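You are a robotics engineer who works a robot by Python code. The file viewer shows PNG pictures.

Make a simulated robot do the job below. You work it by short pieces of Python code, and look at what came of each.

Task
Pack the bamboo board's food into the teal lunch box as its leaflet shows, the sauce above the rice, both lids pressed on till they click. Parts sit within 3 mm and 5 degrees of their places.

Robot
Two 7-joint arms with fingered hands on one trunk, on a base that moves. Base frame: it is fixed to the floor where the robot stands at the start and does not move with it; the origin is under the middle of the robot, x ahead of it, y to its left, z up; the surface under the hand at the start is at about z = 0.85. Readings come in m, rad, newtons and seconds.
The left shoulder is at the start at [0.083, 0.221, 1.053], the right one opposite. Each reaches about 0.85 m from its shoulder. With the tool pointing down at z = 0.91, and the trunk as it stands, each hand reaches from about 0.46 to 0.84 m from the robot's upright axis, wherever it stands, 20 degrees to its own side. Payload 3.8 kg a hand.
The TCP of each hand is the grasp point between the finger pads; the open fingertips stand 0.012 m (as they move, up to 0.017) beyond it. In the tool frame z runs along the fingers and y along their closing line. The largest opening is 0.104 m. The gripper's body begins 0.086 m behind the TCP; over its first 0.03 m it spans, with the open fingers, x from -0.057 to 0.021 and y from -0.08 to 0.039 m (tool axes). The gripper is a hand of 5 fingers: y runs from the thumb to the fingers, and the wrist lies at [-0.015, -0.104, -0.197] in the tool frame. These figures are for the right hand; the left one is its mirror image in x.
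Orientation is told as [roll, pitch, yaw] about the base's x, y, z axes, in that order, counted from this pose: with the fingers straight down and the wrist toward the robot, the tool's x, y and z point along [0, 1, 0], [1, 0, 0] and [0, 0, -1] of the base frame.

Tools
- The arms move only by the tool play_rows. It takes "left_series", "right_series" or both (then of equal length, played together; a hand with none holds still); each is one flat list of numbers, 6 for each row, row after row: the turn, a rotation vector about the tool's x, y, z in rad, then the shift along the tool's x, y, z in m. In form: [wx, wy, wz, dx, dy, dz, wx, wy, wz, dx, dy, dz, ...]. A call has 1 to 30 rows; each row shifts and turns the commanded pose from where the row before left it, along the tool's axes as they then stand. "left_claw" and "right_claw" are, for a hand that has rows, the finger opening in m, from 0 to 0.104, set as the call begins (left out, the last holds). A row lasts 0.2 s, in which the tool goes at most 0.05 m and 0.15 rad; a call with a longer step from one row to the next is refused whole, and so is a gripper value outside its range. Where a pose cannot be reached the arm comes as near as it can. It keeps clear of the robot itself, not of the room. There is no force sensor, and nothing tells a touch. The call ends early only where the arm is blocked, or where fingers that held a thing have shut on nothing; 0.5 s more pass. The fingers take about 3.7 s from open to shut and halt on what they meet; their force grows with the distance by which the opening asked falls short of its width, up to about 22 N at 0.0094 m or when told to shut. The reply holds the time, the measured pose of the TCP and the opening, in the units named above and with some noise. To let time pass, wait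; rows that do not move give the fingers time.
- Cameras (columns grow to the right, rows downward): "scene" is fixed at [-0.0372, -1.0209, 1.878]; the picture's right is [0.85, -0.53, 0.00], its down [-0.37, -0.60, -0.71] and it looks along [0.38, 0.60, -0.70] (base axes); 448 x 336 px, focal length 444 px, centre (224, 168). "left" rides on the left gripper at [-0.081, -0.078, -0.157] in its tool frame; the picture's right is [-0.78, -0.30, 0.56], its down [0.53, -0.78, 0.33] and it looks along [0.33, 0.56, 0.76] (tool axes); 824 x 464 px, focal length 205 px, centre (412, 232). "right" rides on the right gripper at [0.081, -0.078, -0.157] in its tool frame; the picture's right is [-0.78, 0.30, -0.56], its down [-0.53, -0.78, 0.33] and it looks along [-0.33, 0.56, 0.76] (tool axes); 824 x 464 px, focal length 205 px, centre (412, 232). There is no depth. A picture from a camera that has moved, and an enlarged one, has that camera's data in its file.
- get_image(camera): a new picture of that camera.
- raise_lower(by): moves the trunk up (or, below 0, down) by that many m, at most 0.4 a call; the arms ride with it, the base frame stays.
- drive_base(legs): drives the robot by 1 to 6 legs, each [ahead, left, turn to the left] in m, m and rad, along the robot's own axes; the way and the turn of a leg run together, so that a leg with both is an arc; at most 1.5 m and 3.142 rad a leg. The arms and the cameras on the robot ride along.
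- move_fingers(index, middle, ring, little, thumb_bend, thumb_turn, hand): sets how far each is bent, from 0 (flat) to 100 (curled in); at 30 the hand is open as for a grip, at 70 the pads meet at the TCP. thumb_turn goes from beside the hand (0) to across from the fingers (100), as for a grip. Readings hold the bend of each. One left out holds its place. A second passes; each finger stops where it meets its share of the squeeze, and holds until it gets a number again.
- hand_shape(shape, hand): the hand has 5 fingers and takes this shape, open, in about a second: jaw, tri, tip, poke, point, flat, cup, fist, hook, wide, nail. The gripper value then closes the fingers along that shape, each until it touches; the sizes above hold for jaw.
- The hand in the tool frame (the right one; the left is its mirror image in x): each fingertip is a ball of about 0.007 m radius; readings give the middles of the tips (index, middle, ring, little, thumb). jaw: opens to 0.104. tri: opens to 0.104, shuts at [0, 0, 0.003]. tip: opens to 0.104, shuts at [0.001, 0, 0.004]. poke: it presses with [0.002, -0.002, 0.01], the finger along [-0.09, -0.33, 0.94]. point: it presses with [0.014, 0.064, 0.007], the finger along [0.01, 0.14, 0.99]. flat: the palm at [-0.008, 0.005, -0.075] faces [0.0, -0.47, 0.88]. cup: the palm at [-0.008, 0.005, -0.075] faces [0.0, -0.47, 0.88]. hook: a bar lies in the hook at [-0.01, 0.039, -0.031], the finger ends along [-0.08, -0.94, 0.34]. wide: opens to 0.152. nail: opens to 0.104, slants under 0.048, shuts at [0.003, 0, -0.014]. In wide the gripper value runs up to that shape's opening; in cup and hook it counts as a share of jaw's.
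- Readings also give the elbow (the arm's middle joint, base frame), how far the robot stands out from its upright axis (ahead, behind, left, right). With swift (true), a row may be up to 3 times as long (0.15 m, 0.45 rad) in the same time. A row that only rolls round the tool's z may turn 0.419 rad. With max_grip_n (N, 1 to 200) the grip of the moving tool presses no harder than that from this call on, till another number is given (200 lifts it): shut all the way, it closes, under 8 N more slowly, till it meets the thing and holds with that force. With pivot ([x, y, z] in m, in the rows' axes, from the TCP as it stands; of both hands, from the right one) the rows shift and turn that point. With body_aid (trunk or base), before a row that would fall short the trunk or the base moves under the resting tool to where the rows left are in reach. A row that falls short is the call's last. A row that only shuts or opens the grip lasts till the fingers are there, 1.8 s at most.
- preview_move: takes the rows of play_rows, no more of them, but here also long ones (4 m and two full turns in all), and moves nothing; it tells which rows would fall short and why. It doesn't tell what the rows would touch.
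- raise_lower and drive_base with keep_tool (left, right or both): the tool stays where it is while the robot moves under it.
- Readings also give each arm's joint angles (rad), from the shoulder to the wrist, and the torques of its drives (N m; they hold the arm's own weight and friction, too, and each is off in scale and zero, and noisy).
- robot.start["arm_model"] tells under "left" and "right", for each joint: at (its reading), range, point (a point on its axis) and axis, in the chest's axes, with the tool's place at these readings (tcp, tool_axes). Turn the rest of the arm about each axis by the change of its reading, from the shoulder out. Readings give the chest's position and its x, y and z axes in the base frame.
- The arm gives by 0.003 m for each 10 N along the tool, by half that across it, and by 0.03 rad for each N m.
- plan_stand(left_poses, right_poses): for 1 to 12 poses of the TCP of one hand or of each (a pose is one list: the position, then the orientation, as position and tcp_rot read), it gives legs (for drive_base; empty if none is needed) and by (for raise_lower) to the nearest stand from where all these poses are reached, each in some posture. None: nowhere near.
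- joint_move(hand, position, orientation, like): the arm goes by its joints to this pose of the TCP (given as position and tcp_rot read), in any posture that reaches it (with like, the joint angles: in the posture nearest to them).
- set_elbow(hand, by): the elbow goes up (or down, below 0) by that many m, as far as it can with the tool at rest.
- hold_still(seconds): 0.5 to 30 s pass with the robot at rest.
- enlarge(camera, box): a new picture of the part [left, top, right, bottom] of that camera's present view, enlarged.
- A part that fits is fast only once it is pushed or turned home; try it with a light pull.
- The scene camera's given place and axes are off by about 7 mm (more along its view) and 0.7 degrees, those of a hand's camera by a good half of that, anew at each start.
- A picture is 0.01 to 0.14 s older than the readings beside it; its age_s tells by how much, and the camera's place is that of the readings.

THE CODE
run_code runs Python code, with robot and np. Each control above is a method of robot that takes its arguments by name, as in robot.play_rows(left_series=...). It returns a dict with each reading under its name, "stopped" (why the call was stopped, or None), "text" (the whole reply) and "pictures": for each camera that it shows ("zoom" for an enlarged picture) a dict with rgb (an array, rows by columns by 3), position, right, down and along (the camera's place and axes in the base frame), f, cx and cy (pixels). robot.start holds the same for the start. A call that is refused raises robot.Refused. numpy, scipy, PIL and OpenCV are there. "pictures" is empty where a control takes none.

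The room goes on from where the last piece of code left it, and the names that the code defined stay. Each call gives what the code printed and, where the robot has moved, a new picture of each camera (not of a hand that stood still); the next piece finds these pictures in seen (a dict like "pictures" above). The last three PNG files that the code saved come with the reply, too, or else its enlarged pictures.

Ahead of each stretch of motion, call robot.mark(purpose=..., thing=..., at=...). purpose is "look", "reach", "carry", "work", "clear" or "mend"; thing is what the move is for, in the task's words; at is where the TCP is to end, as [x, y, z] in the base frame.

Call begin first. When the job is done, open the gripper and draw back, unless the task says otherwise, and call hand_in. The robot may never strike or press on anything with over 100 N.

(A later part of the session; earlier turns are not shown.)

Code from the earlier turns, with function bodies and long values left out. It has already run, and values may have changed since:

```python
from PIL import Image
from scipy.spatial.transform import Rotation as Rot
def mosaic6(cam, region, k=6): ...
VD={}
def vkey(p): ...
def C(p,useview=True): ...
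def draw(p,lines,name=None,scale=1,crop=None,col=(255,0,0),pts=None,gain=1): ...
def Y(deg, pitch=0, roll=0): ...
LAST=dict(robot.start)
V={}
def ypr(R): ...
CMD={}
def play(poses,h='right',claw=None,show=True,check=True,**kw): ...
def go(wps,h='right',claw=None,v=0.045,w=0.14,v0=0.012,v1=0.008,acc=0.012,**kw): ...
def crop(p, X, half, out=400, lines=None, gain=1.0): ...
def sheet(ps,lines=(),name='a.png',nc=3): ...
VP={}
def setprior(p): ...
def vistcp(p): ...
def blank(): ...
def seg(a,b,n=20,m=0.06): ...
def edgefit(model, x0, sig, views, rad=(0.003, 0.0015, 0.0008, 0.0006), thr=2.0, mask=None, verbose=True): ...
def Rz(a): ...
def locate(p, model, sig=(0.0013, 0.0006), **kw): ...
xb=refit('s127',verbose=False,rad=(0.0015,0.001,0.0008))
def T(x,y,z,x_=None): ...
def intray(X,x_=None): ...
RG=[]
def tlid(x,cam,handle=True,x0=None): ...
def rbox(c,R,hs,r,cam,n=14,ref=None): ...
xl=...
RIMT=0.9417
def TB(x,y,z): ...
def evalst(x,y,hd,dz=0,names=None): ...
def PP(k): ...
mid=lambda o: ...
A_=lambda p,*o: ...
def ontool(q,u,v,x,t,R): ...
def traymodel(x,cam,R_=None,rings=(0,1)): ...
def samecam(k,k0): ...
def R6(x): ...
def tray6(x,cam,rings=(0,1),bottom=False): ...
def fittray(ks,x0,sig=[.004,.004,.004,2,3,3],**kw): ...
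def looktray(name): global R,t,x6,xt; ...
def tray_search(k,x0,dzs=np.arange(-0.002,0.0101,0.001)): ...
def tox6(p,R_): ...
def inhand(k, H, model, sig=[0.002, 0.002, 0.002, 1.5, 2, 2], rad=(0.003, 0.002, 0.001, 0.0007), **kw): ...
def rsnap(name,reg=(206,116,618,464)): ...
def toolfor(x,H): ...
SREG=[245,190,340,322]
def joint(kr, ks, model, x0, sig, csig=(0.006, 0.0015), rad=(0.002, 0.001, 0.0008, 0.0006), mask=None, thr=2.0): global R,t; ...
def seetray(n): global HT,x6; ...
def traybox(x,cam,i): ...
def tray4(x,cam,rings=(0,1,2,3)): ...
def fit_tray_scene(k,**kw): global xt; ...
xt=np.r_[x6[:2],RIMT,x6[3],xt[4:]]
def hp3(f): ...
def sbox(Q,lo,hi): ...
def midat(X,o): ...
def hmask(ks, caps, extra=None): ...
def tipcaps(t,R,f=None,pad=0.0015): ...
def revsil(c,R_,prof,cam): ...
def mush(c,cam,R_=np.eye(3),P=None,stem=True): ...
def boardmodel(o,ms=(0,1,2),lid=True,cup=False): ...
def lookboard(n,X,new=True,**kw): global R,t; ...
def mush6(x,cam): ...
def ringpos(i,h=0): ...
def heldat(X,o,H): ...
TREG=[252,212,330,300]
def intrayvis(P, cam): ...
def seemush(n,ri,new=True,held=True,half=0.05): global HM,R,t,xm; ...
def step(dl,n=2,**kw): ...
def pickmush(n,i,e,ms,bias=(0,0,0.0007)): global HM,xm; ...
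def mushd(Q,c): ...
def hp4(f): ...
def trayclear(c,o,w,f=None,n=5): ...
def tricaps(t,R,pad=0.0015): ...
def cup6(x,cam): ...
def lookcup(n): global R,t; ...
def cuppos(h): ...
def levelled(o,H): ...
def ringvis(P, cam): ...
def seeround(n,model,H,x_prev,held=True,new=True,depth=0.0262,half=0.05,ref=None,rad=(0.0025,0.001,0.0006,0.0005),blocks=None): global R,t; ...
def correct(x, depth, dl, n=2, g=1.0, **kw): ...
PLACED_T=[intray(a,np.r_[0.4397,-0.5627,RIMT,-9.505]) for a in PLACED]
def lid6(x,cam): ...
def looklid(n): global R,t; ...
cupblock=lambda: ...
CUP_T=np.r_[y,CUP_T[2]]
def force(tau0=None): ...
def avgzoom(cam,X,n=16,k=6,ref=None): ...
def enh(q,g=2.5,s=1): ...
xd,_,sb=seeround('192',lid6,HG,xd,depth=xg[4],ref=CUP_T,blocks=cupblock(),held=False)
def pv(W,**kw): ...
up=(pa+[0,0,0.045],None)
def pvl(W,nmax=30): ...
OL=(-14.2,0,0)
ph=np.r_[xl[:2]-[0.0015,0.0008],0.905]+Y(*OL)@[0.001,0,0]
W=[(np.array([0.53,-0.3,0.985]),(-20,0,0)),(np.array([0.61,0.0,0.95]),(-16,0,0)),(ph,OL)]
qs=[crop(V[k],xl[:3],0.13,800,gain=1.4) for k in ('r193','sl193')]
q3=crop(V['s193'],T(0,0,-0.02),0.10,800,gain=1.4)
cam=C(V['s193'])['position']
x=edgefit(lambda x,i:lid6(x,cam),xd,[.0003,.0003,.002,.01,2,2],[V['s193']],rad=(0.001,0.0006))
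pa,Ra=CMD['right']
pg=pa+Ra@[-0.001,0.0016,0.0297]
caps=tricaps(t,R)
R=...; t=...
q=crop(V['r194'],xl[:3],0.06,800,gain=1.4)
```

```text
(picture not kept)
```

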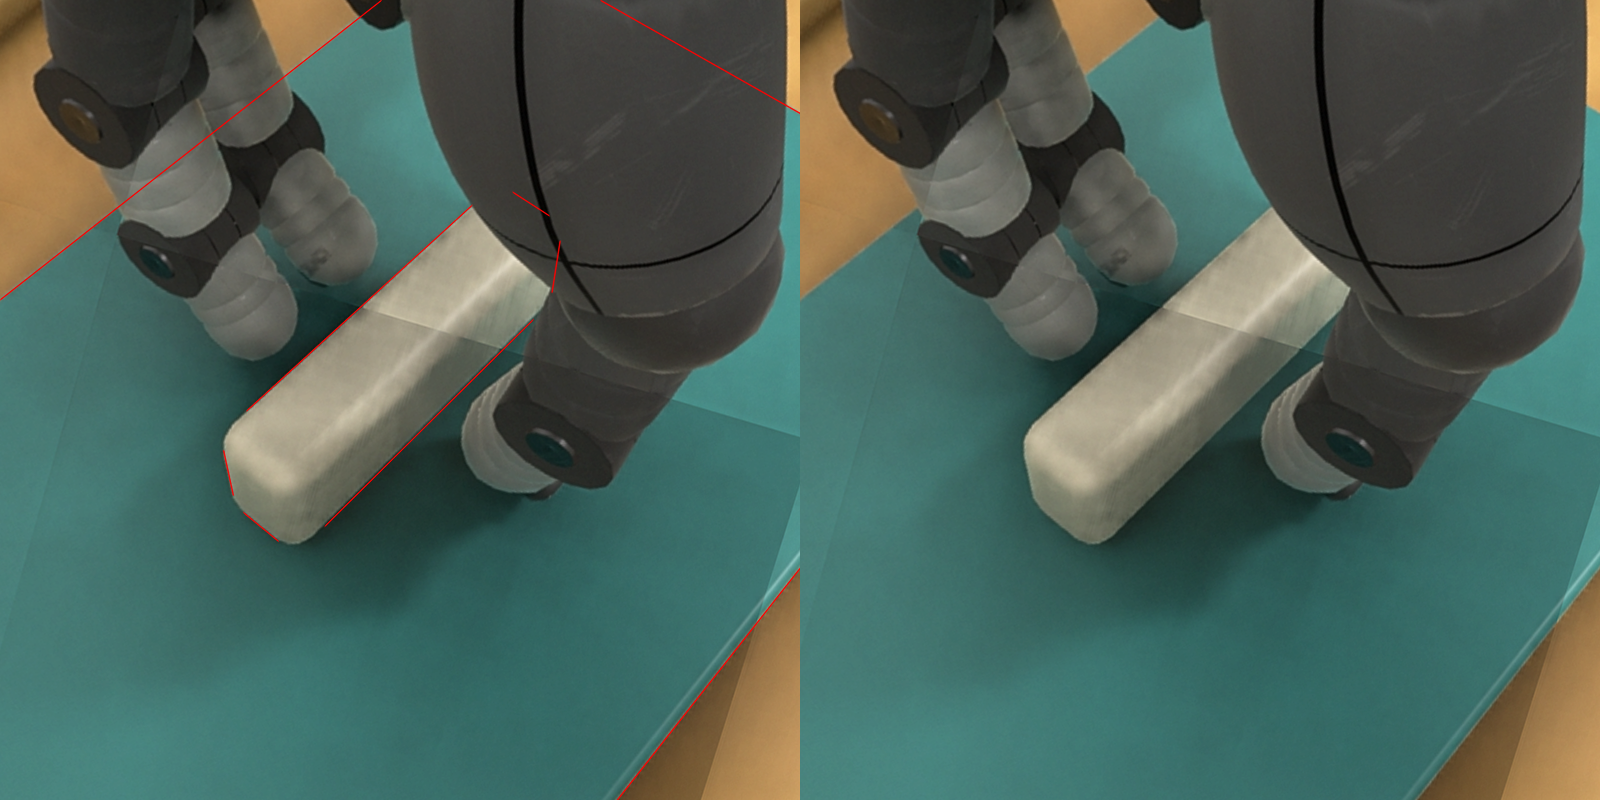

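```python
pa,Ra=CMD['right']; pb=pa+Ra@[0,-0.0005,0.0008]
play([(pb,Ra)]*5,claw=0.0,max_grip_n=18); print(LAST['right_bend'],LAST['right_fingertips'])
def tl6(x,cam,handle=True,x0=None):
    def parts(x):
        R_=R6(x); c=np.array(x[:3]); return [(c-R_[:,2]*0.0015,R_,np.array([xl[4]/2,xl[5]/2,0.0015])),(c+R_[:,2]*xl[8]/2,R_,np.array(xl[6:9])/2)]
    a=parts(x); b=parts(x if x0 is None else x0)
    return rbox(*a[0],0.001,cam,30,b[0])+(rbox(*a[1],0.003,cam,14,b[1]) if handle else [])
def seelid(n,H,new=True,rad=(0.004,0.002,0.001,0.0007)):
    global t,R
    k='r'+n
    if new: rsnap(k,(103,58,721,464))
    t,R=vistcp(V[k]); caps=tricaps(t,R); x0=tox6(t+R@H[0],R@H[1])
    H2,x=inhand(k,H,lambda x,cam:tl6(x,cam,True,x0),sig=[.003,.003,.003,3,3,3],rad=rad,mask=hmask([k],caps,None),thr=1.5)
    q=crop(V[k],x[:3],0.14,800,gain=1.4); q2=crop(V[k],x[:3],0.05,800,gain=1.4); sheet([draw(q,[tl6(x,q['position'])]),q2['rgb']],nc=2)
    return H2,x
HL=(R.T@(xl[:3]-t)-np.array([0,-0.0005,0.0008]),R.T@Rz(xl[3]))
HL,xL=seelid('195',HL)
```

```text
t 476.4 stopped: None | pos [0.5968, 0.282, 0.8734] rpy [  0.   -0.1 -14.1] w 0.0067
   q [1.035, 0.237, -1.292, 1.407, 0.34, -1.642, 1.646] tau [20.45, -1.57, 5.27, 1.99, -0.72, 0.04, 0.02] elbow [0.42, -0.027, 1.0793] base [0.0766, 0.1276, 0.347] chest [0.0652, 0.1222, 1.2405]
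   rows 5 meas-cmd mm [-0.7 -0.8 -1.1] deg [-0.14 -0.06 -0.  ]
[66.0, 67.0, 100.0, 100.0, 67.0, 100.0] [[0.0075, 0.0104, 0.0038], [-0.0084, 0.011, 0.004], [-0.0242, -0.0058, -0.064], [-0.0363, -0.0083, -0.0686], [0.0, -0.0127, 0.0035]]
fit n [110] of [168] median mm 0.02
in hand mm [ 0.8 -0.6 14.7] moved [0.5 0.2 0.1] turned [ 0.04 -0.11 -1.51] | world [0.5972 0.2837 0.8588] [-12.75  -0.01   0.09]
at 476 s; pictures: scene, right, z.png, a.png
```

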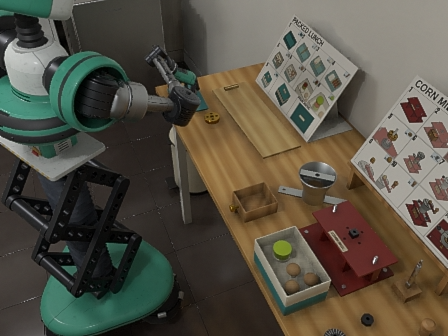

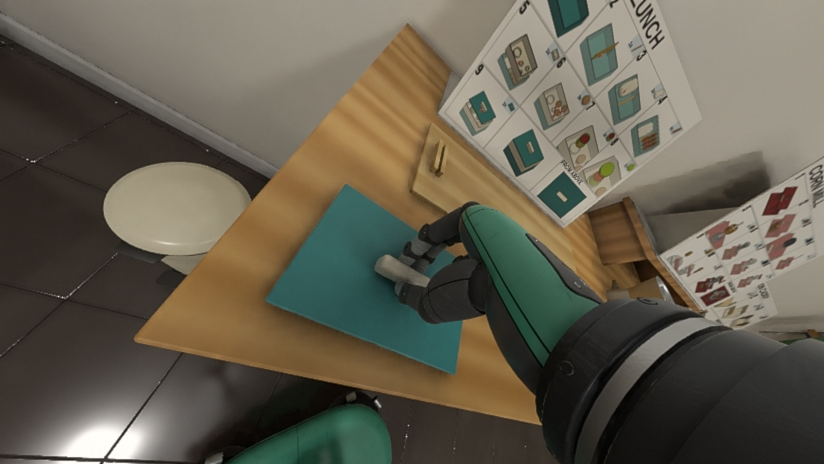

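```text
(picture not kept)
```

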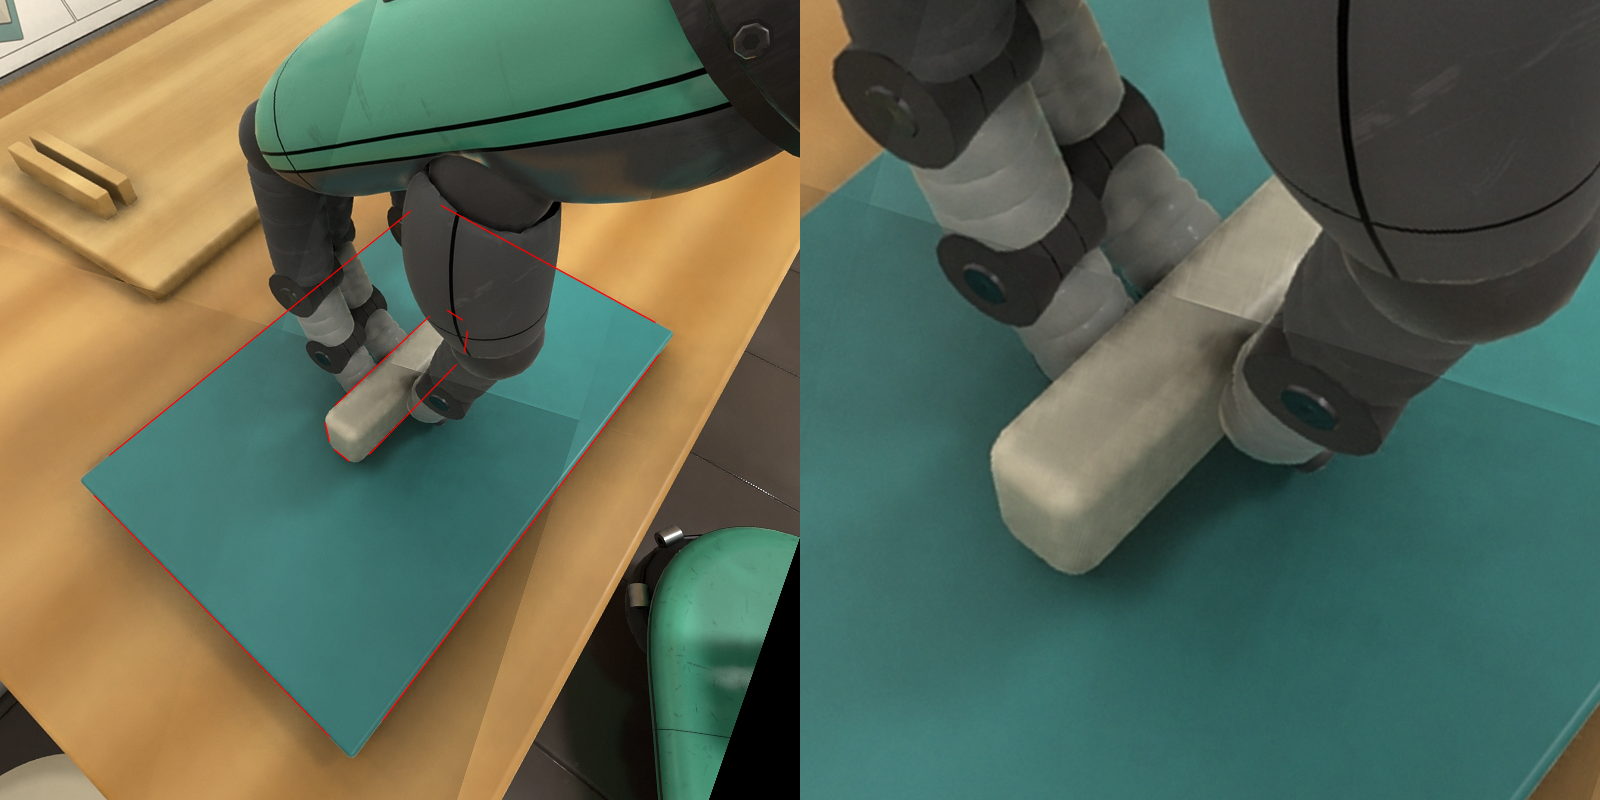

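```python
robot.mark(purpose="carry",thing="teal lunch box lid",at=T(0,0,0.0177).round(4).tolist())
go([(CMD['right'][0]+[0,0,0.032],None)],v0=0.004,v1=0.012,acc=0.005); print(LAST['right_bend'],LAST['right_fingertips'])
HL,xL=seelid('196',HL)
OFF=np.array([0.0016,0.0006,-0.0007])
pt,Rt_=toolfor(np.r_[T(0,0,0.003+0.022),xt[3],0,0],HL); print(pt,ypr(Rt_))
WB=[(np.array([0.59,0.12,0.955]),None),(np.array([0.50,-0.22,1.0]),ypr(Rt_)),(pt-OFF+[0.006,0.05,0.015],None),(pt-OFF,None)]
pv(WB,v=0.04,acc=0.007);
```

```text
t 477.5 stopped: None | pos [0.5969, 0.2839, 0.9051] rpy [ -0.1   0.1 -14.1] w 0.0067
   q [1.065, 0.248, -1.255, 1.463, 0.363, -1.709, 1.62] tau [21.08, -2.1, 5.4, 1.77, -0.74, 0.03, -0.01] elbow [0.4268, -0.0286, 1.0914] base [0.0766, 0.1276, 0.347] chest [0.0652, 0.1223, 1.2404]
   rows 3 meas-cmd mm [-0.6  1.1 -1.4] deg [-0.14  0.06 -0.11]
[66.0, 67.0, 100.0, 100.0, 67.0, 100.0] [[0.0075, 0.0104, 0.0038], [-0.0085, 0.0126, 0.0037], [-0.0254, -0.0051, -0.0648], [-0.0376, -0.0055, -0.0694], [0.0, -0.0127, 0.0035]]
fit n [110] of [168] median mm 0.05
in hand mm [ 0.6 -0.6 14.8] moved [-0.3 -0.   0.1] turned [ 0.58 -1.4  -0.32] | world [0.5967 0.2842 0.8911] [-12.38  -1.48   0.77]
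[ 0.4406 -0.5636  0.9814] [-11.5148  -0.7272   1.4315]
26 26 every row is in reach
at 477 s; pictures: scene, right, z.png, a.png
```

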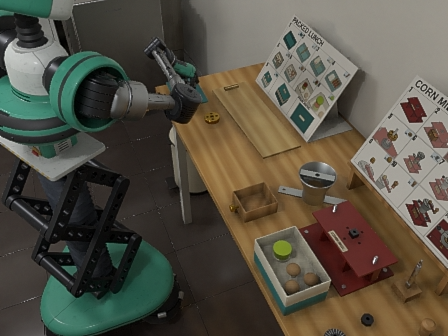

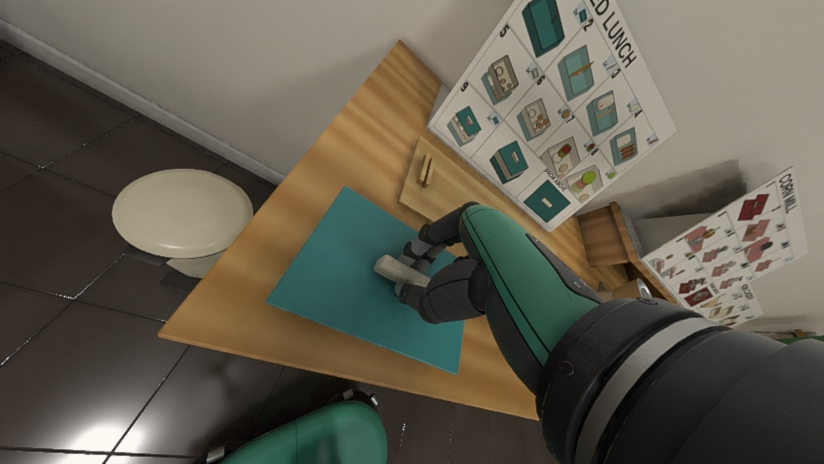

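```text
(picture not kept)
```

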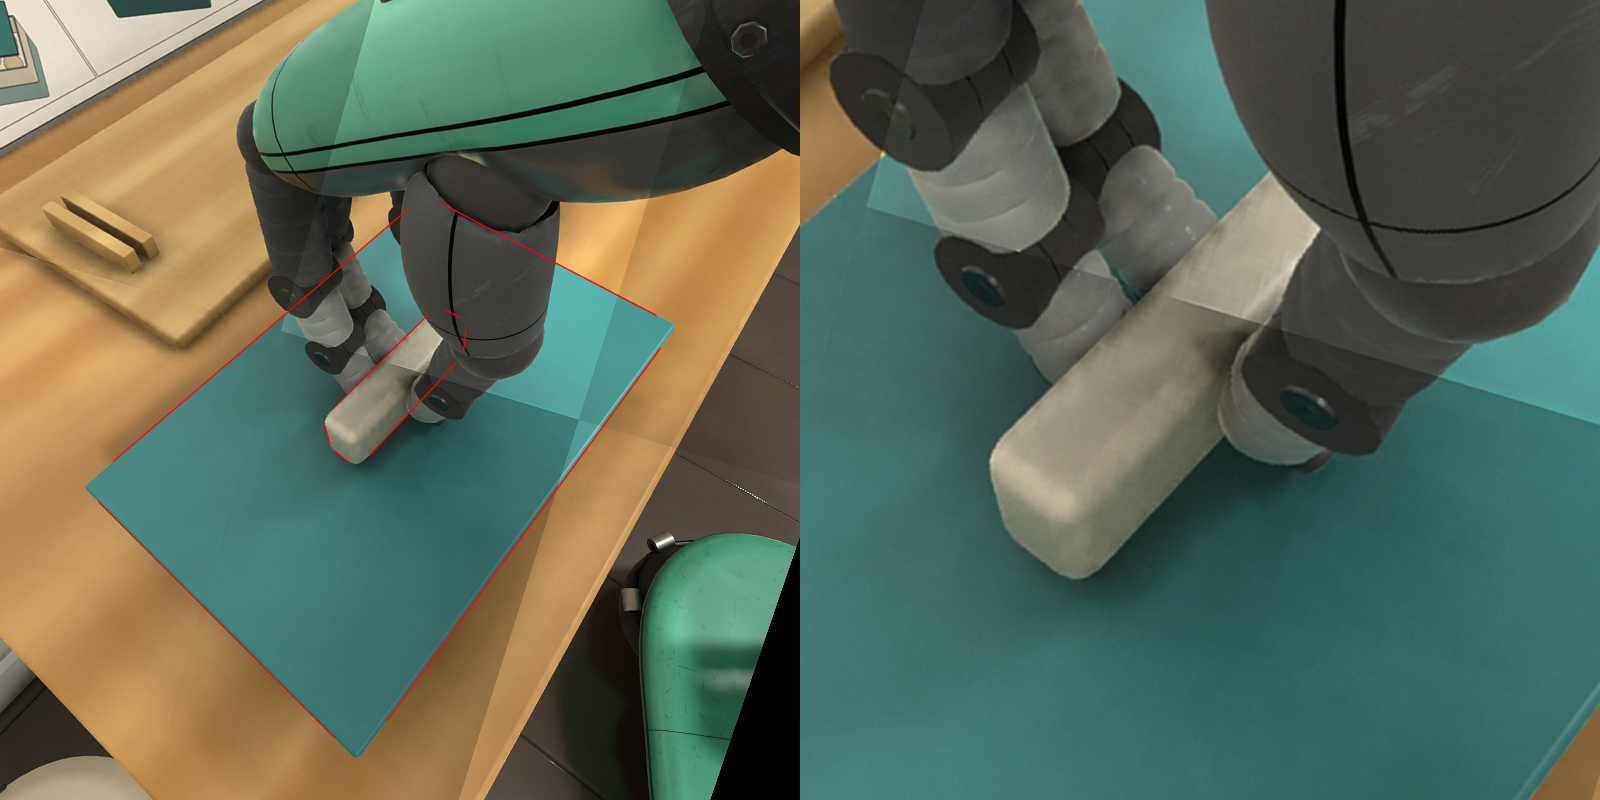

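```python
pt,Rt_=toolfor(np.r_[T(0,0,0.003+0.026),xt[3],0,0],HL)
WB=[(np.array([0.59,0.12,0.955]),None),(np.array([0.50,-0.22,1.003]),ypr(Rt_)),(pt-OFF+[0.006,0.05,0.015],None),(pt-OFF,None)]
go(WB,v=0.04,acc=0.007,v1=0.005); print(LAST['right_bend'],LAST['right_fingertips']); print(LAST["right joints allow a turn about the tool's z of"])
HL,xL=seelid('197',HL)
V['s197']=mosaic6('scene',SREG); blank(); print(SREG)
qs=[crop(V[k],T(0,0,0),0.125,800,gain=1.4) for k in ('r197','s197')]
sheet([draw(q,[tl6(xL,q['position']),traymodel(xt,q['position'],None,())]) for q in qs]+[q['rgb'] for q in qs],nc=2)
```

```text
t 483.3 stopped: None | pos [0.4401, -0.5628, 0.9857] rpy [  1.1  -0.7 -11.5] w 0.0067
   q [0.077, 2.197, -1.632, 1.391, 1.0, 0.733, 1.346] tau [1.59, 13.71, -0.12, -4.39, 0.66, 0.2, -0.05] elbow [0.2574, -0.3121, 1.3834] base [0.0766, 0.1276, 0.347] chest [0.0645, 0.1214, 1.2404]
   rows 26 meas-cmd mm [ 1.1  1.4 -0.4] deg [ 0.06 -0.02 -0.29]
[66.0, 67.0, 100.0, 100.0, 67.0, 100.0] [[0.0077, 0.0107, 0.0057], [-0.0087, 0.0109, 0.0043], [-0.0257, -0.0034, -0.0655], [-0.0369, -0.0059, -0.0693], [-0.0013, -0.0117, 0.003]]
[1.047, -1.047]
fit n [109] of [168] median mm 0.04
in hand mm [ 0.4 -0.9 14.5] moved [-0.1 -0.3 -0.3] turned [1.93 0.32 0.43] | world [ 0.4399 -0.5614  0.9715] [-10.23   0.09   1.93]
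[245, 190, 340, 322]
at 483 s; pictures: scene, right, z.png, a.png
```

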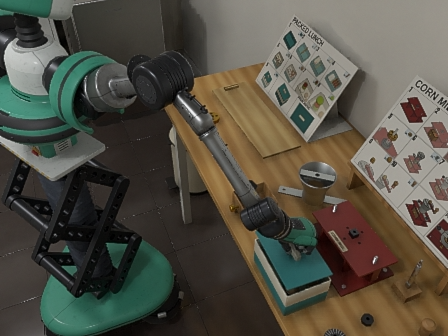

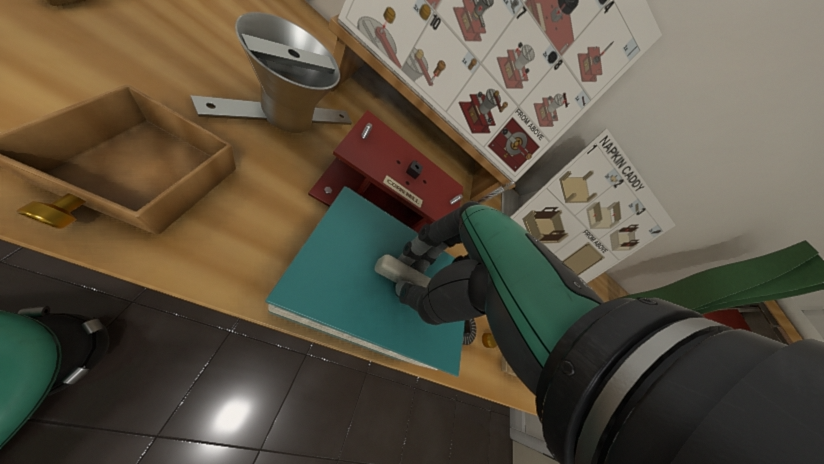

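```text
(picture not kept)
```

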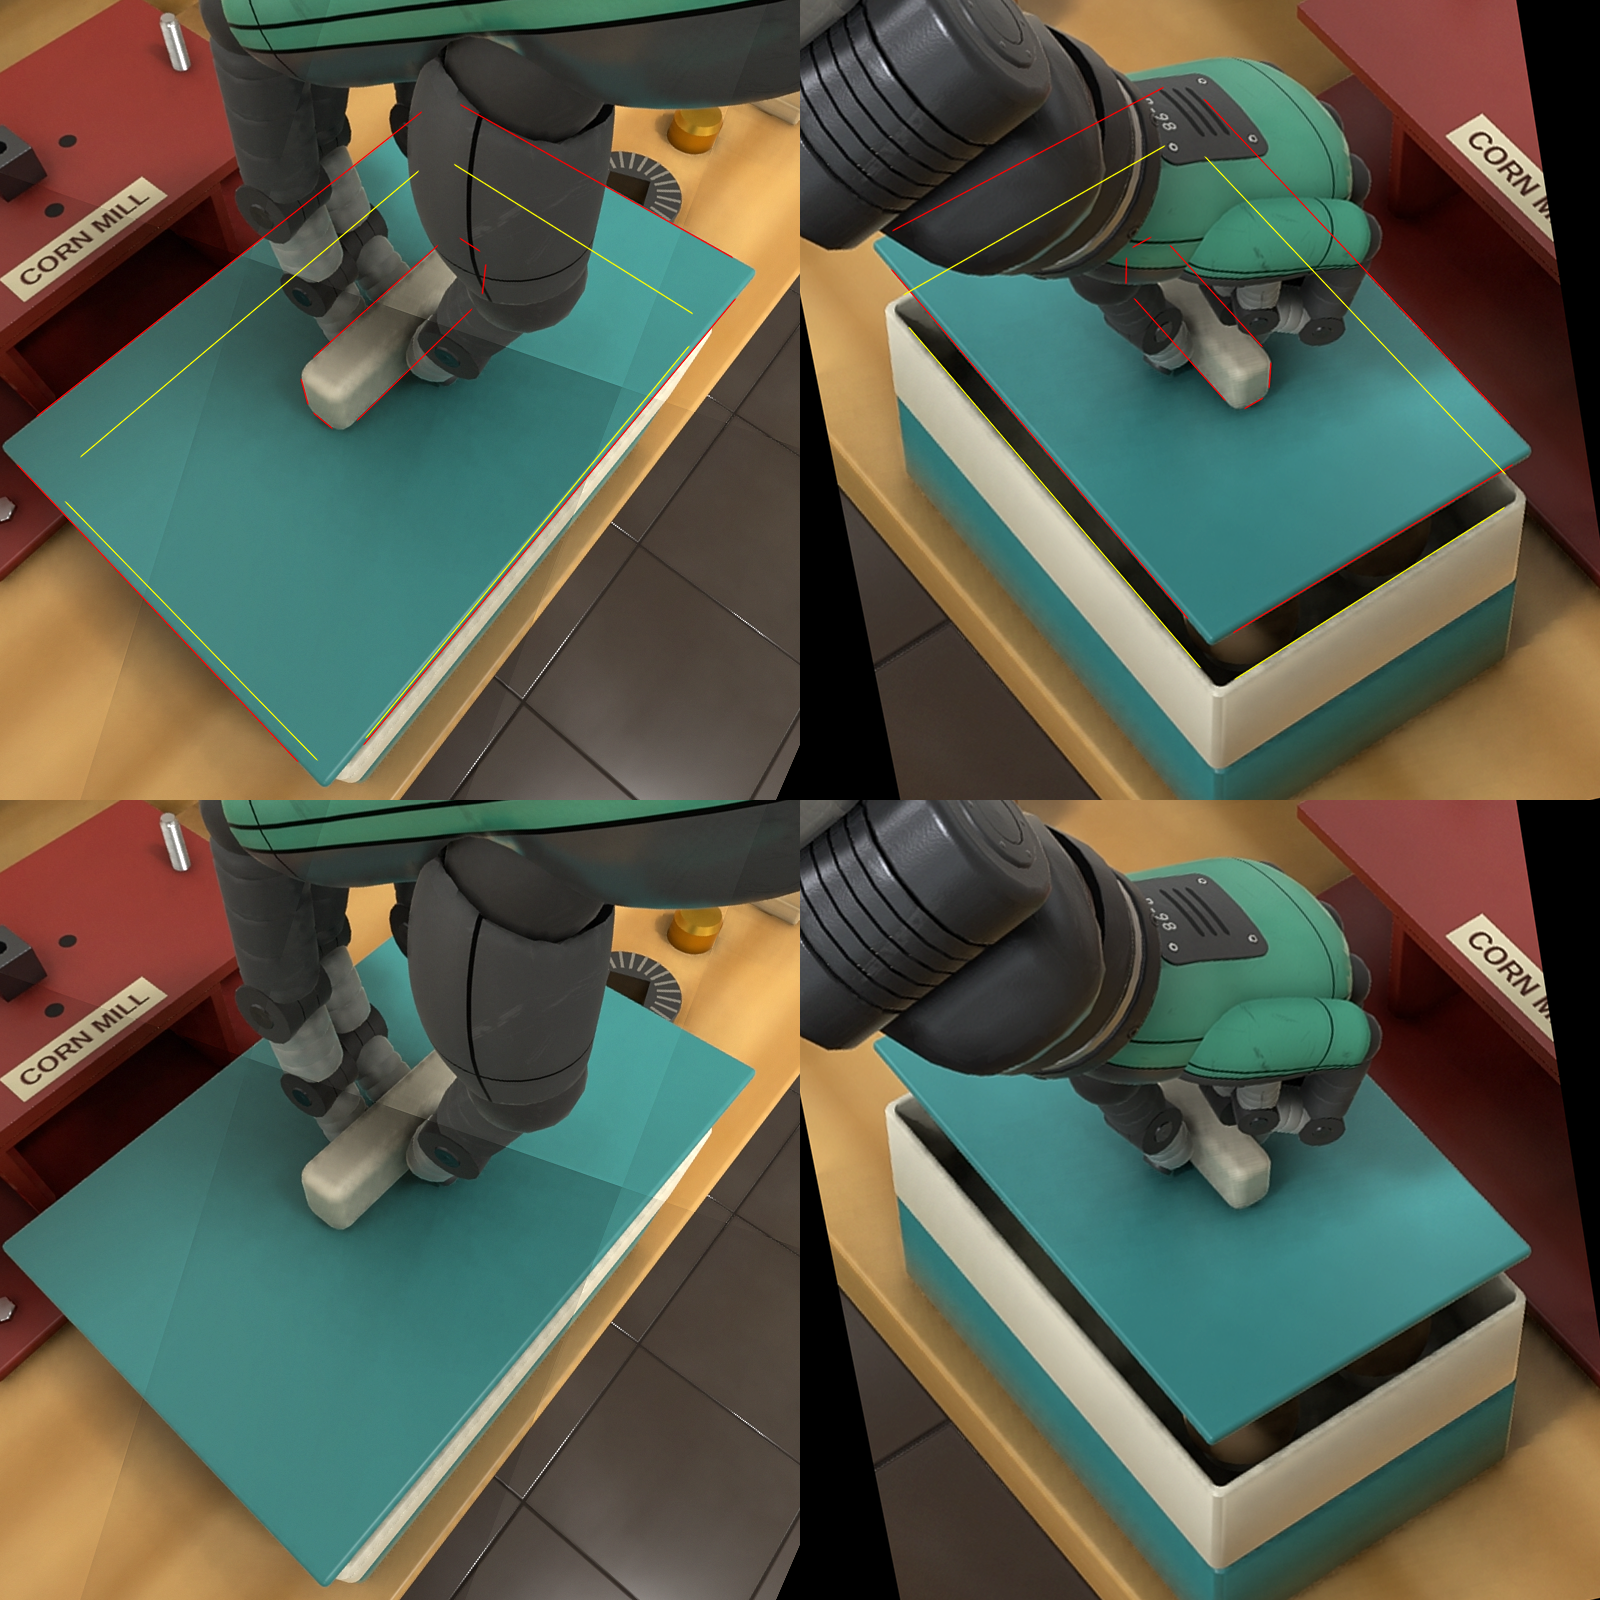

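```python
print(xb)
def tbody(x,cam,D=None):
    # the tray's lower outer edges (white against teal) that face the camera; x = (x,y,yaw)
    D=TD if D is None else D; R_=Rz(x[2]); c=np.r_[x[:2],RIMT]; l=R_.T@(cam-np.r_[xt[:2],RIMT]); o=[]
    if l[0]<-0.062: o.append(seg(c+R_@[-D[0],-0.082,-D[2]],c+R_@[-D[0],0.082,-D[2]],40))
    if l[1]<-0.095: o.append(seg(c+R_@[-0.053,-D[1],-D[2]],c+R_@[0.053,-D[1],-D[2]],30))
    if l[1]>0.11: o.append(seg(c+R_@[-0.053,D[1],-D[2]],c+R_@[0.053,D[1],-D[2]],30))
    return o
TD=np.array([0.060,0.090,0.0455]); ks=['s197','r192','r191']; cams=[C(V[k])['position'] for k in ks]
TD=edgefit(lambda D,i:tbody(xt[[0,1,3]],cams[i],D)[-2 if i==0 else -1:],TD,[.001,.001,.002],[V[k] for k in ks],rad=(0.003,0.001,0.0006)); print(TD)
def seeon(n,H,new=True,x_prev=None,rad=(0.003,0.0015,0.001,0.0006),pic=True):
    global t,R,xt
    kr,k2='r'+n,'s'+n
    if new: rsnap(kr,(103,58,721,464)); V[k2]=mosaic6('scene',SREG); blank()
    setprior(V[kr]); VD[vkey(V[kr])]=VP[vkey(V[kr])].copy()
    t,R=vistcp(V[kr]); caps=tricaps(t,R)+[(t+R@[-0.015,-0.03,-0.10],t+R@[-0.015,-0.104,-0.197],0.052),(t+R@[-0.04,0.03,-0.06],t+R@[-0.04,0.02,-0.035],0.03)]; cs=C(V[k2])['position']
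    y=edgefit(lambda x,i:tbody(x,cs),xt[[0,1,3]],[.003,.003,2],[V[k2]],rad=(0.003,0.001,0.0006),verbose=False); print('tray moved',((y[:2]-xt[:2])*1000).round(2),(y[2]-xt[3]).round(2)); xt=np.r_[y[:2],RIMT,y[2],xt[4:]]
    x0=tox6(t+R@H[0],R@H[1]) if x_prev is None else x_prev.copy()
    x=joint(kr,[k2],lambda x,cam,i:tl6(x,cam,i==0,x0)+(tbody(xt[[0,1,3]],C(V[kr])['position']) if i==0 else []),x0,[.003]*3+[3,3,3],rad=rad,mask=hmask([kr,k2],caps,None),thr=1.5)
    H2=(R.T@(x[:3]-t),R.T@R6(x)); print('lid top in tray mm',(intray(x[:3])*1000).round(2),'yaw off',(x[3]-xt[3]).round(2),'tilt',x[4:].round(2),'| in hand',(H2[0]*1000).round(1),'turned',np.degrees(Rot.from_matrix(H2[1]@H[1].T).as_rotvec()).round(2))
    print('corner gaps mm',[(intray(x[:3]+R6(x)@[a*0.06,b*0.09,-0.003])[2]*1000).round(1) for a in (-1,1) for b in (-1,1)])
    if pic:
        qs=[crop(V[k],T(0,0,0),0.125,800,gain=1.4) for k in (kr,k2)]; q2=[crop(V[k2],T(a*0.06,b*0.09,0),0.02,400,gain=1.4)['rgb'] for a,b in ((-1,1),(-1,-1),(1,-1))]+[crop(V[kr],T(-0.06,0.09,0),0.02,400,gain=1.4)['rgb']]
        Image.fromarray(np.vstack([np.hstack([draw(q,[tl6(x,q['position']),tbody(xt[[0,1,3]],q['position'])]) for q in qs]),np.hstack(q2)])).save('a.png')
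    return H2,x
HL,xL=seeon('197',HL,new=False)
```

```text
[ 0.44   -0.5638  0.8957 -9.5136  0.1169  0.1771]
fit n [70, 30, 30] of [70, 30, 30] median mm 0.02
[0.0607 0.0907 0.0433]
tray moved [0.   0.01] 0.01
fit n [138, 62] of [208, 120] median mm 0.02
seen tcp [ 0.4402 -0.5626  0.9859] [-11.53  -0.65   1.09] | minus cmd [ 1.2  1.6 -0.2] [-0.02  0.07 -0.35]
lid top in tray mm [-0.79  0.67 29.65] yaw off -0.43 tilt [0.07 1.97] | in hand [ 0.4 -0.9 14.6] turned [-0.04  0.04  0.01]
corner gaps mm [np.float64(28.6), np.float64(28.8), np.float64(24.5), np.float64(24.7)]
at 483 s; pictures: a.png
```

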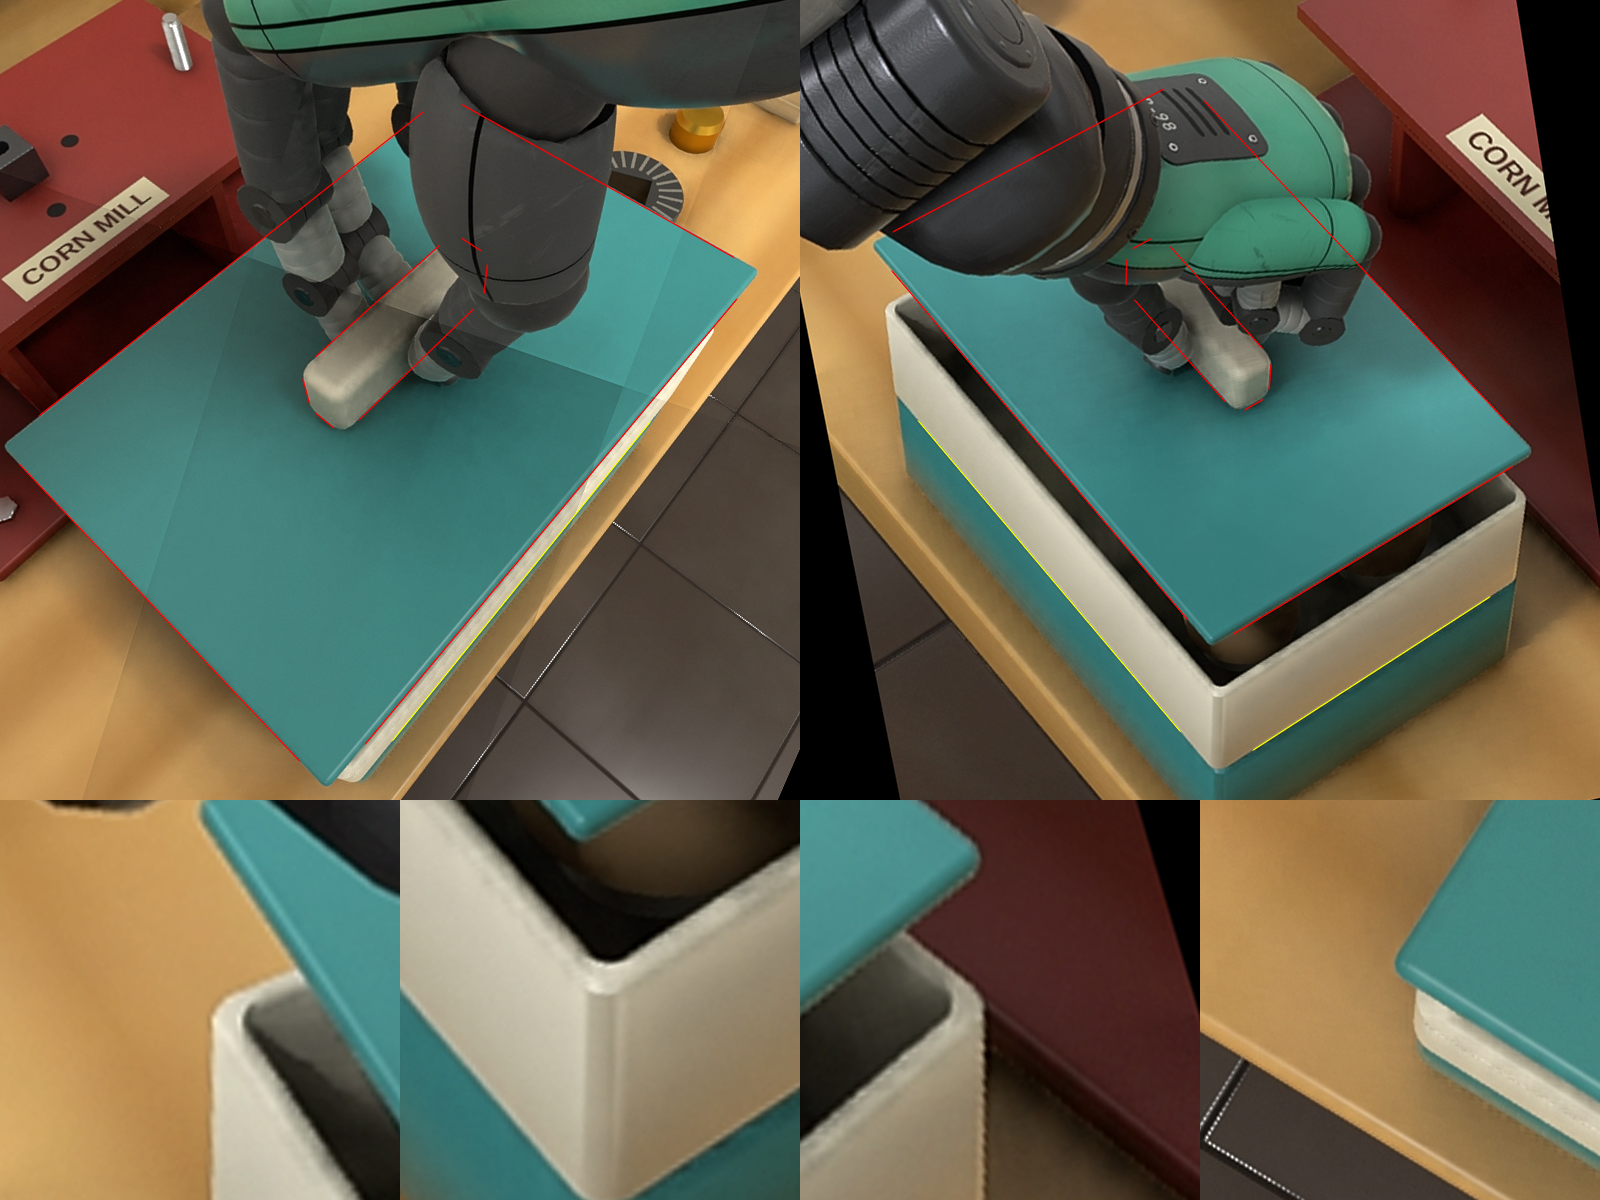

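```python
def movelid(xnow,z,n=3,dxy=(0,0),g=1.0,**kw):
    pa,Ra=CMD['right']; tg=np.r_[T(dxy[0],dxy[1],z),xt[3],0,0]; ax=Rot.from_matrix(R6(tg)@R6(xnow).T).as_rotvec()*g; c=xnow[:3]+(pa-t); dl=tg[:3]-xnow[:3]; dl[:2]*=g; ps=[]
    for s in np.linspace(0,1,n+1)[1:]:
        u=min(1,s*1.5); e=1-(1-s)**1.5; Q=Rot.from_rotvec(ax*u).as_matrix(); ps.append((c+Q@(pa-c)+dl*[u,u,e],Q@Ra))
    return play(ps,**kw)
movelid(xL,0.012,4); TAU0=np.array(LAST['right_joint torques'])
HL,xL=seeon('198',HL)
```

```text
t 485.0 stopped: None | pos [0.4395, -0.5636, 0.9698] rpy [  1.1  -2.6 -10.9] w 0.0067
   q [0.138, 2.155, -1.665, 1.379, 1.037, 0.723, 1.271] tau [0.23, 13.17, -0.13, -4.53, 0.52, 0.39, 0.07] elbow [0.2525, -0.3185, 1.3737] base [0.0766, 0.1276, 0.347] chest [0.0644, 0.1215, 1.2404]
   rows 4 meas-cmd mm [0.4 1.3 1.3] deg [ 0.14  0.07 -0.26]
tray moved [-0.  0.] 0.0
fit n [138, 60] of [208, 120] median mm 0.02
seen tcp [ 0.4401 -0.5639  0.9698] [-11.05  -2.62   1.16] | minus cmd [1.  1.  1.3] [ 0.03  0.08 -0.25]
lid top in tray mm [-0.2  -0.54 13.61] yaw off 0.05 tilt [0.02 0.03] | in hand [ 0.4 -0.9 14.5] turned [ 0.03 -0.08 -0.  ]
corner gaps mm [np.float64(10.6), np.float64(10.7), np.float64(10.5), np.float64(10.6)]
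at 485 s; pictures: scene, right, z.png, a.png
```

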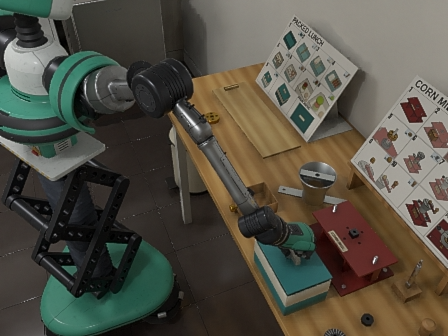

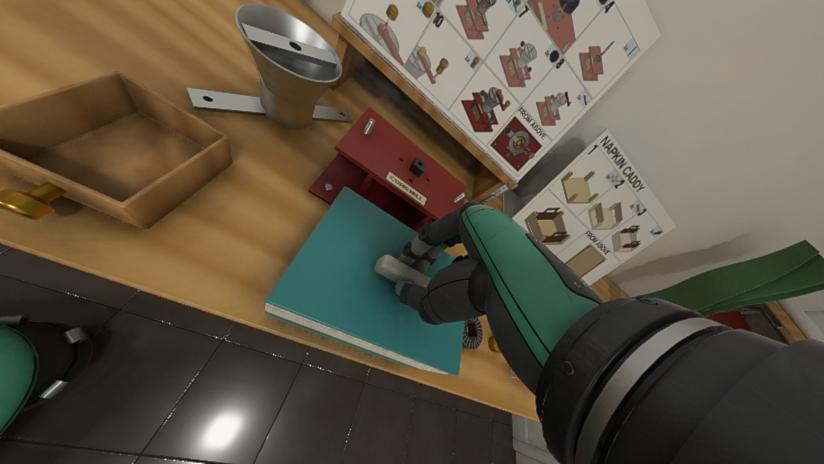

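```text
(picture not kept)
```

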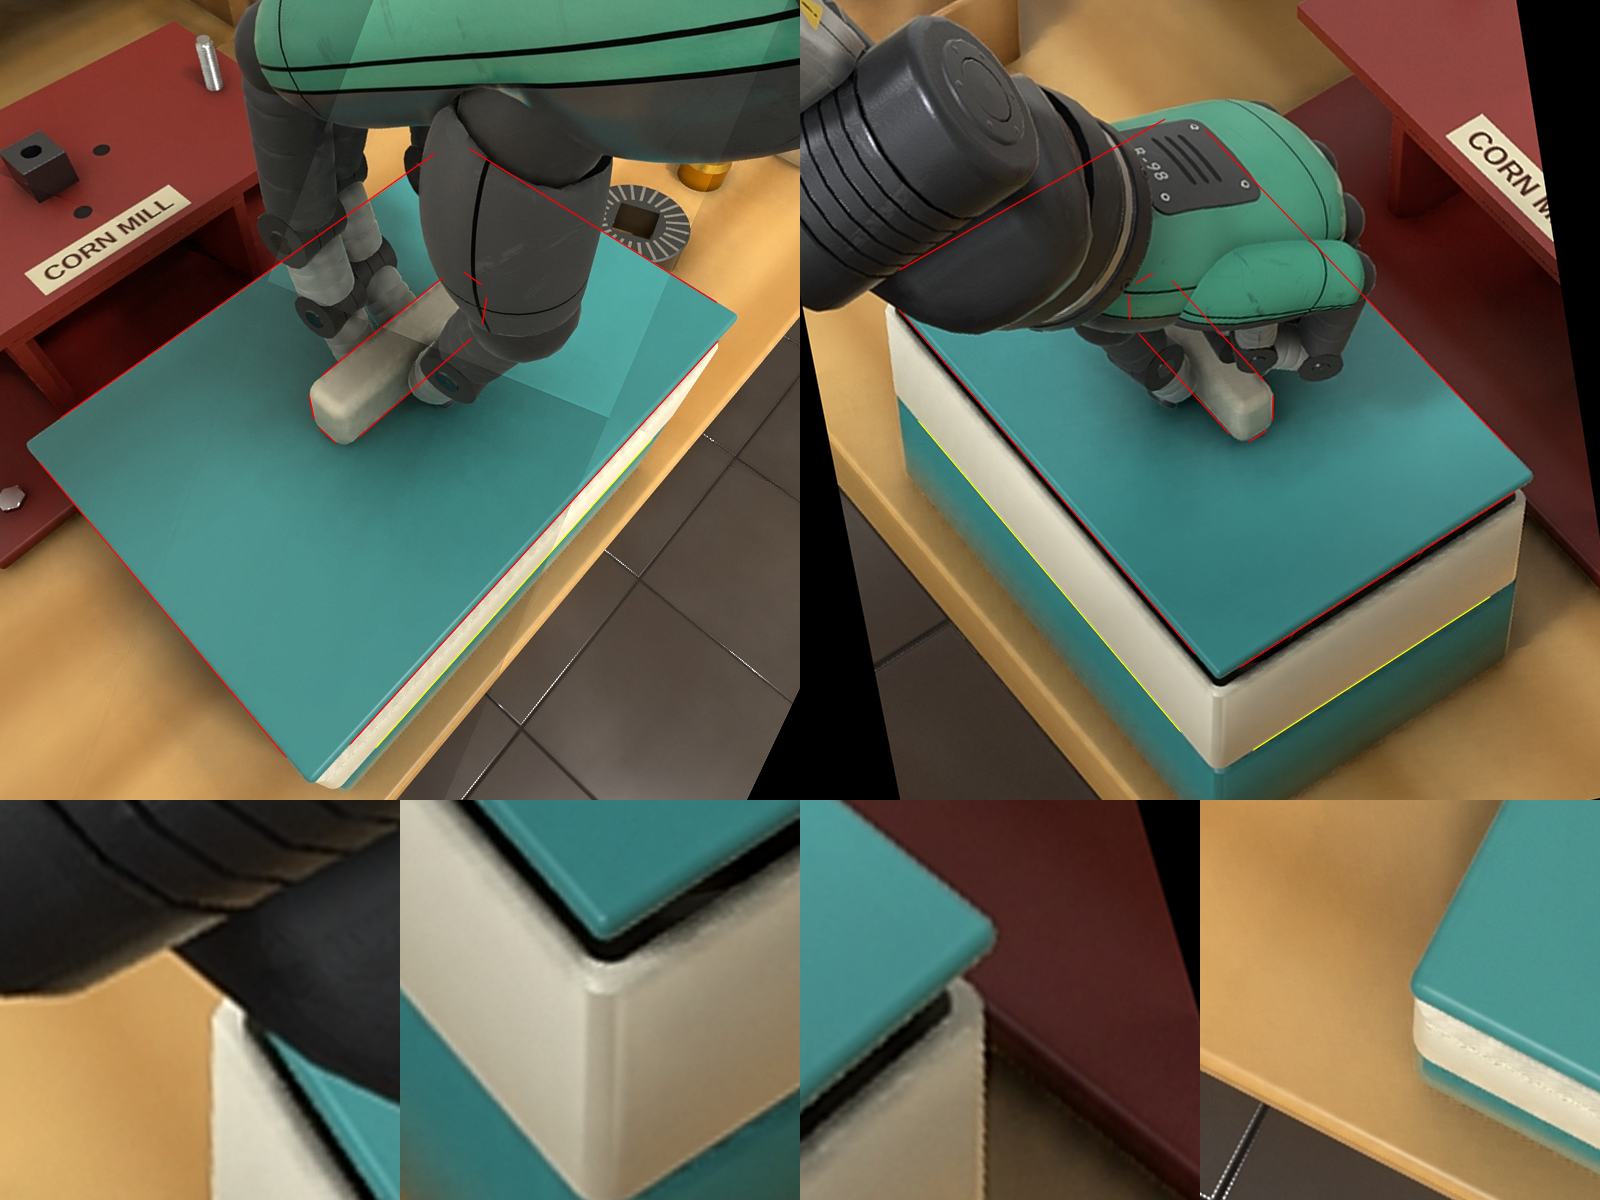

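```python
movelid(xL,0.0055,4,g=0.9); force()
HL,xL=seeon('199',HL)
```

```text
t 486.1 stopped: None | pos [0.4399, -0.5639, 0.9618] rpy [  1.1  -2.6 -11.1] w 0.0071
   q [0.148, 2.136, -1.67, 1.374, 1.045, 0.712, 1.255] tau [0.73, 12.96, 0.4, -4.11, 0.56, 0.45, 0.03] elbow [0.2493, -0.3258, 1.3735] base [0.0766, 0.1276, 0.347] chest [0.0644, 0.1214, 1.2404]
   rows 4 meas-cmd mm [0.5 0.5 1.4] deg [ 0.07  0.1  -0.24]
force on hand N [-1.1 -0.1  1.2]
tray moved [-0.09  0.03] -0.0
fit n [138, 59] of [208, 120] median mm 0.02
seen tcp [ 0.4401 -0.5636  0.9614] [-11.06  -2.56   1.16] | minus cmd [0.7 0.8 1. ] [ 0.07  0.17 -0.23]
lid top in tray mm [-0.34  0.03  5.47] yaw off 0.13 tilt [ 0.34 -0.07] | in hand [ 0.8 -1.  14.2] turned [-0.15  0.33 -0.07]
corner gaps mm [np.float64(1.9), np.float64(2.9), np.float64(2.0), np.float64(3.1)]
at 486 s; pictures: scene, right, z.png, a.png
```

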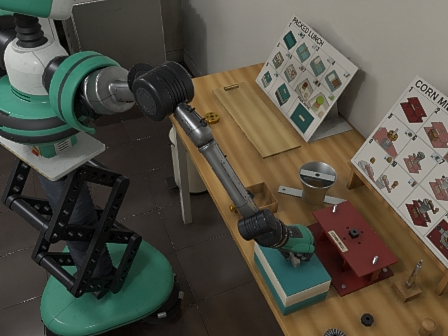

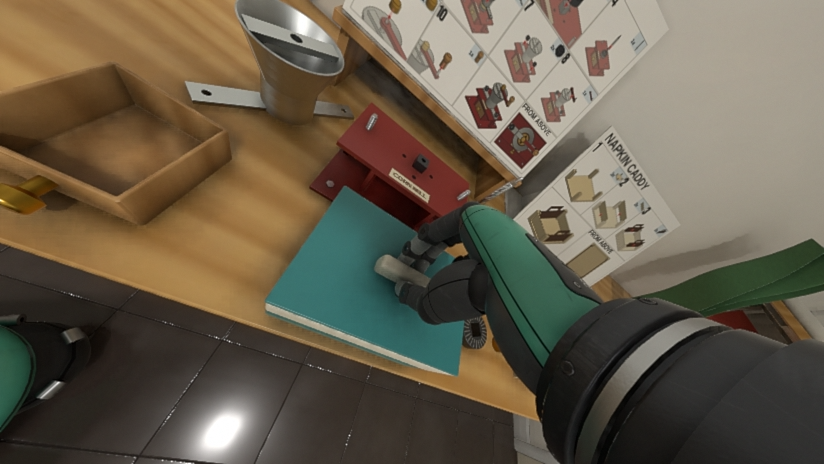

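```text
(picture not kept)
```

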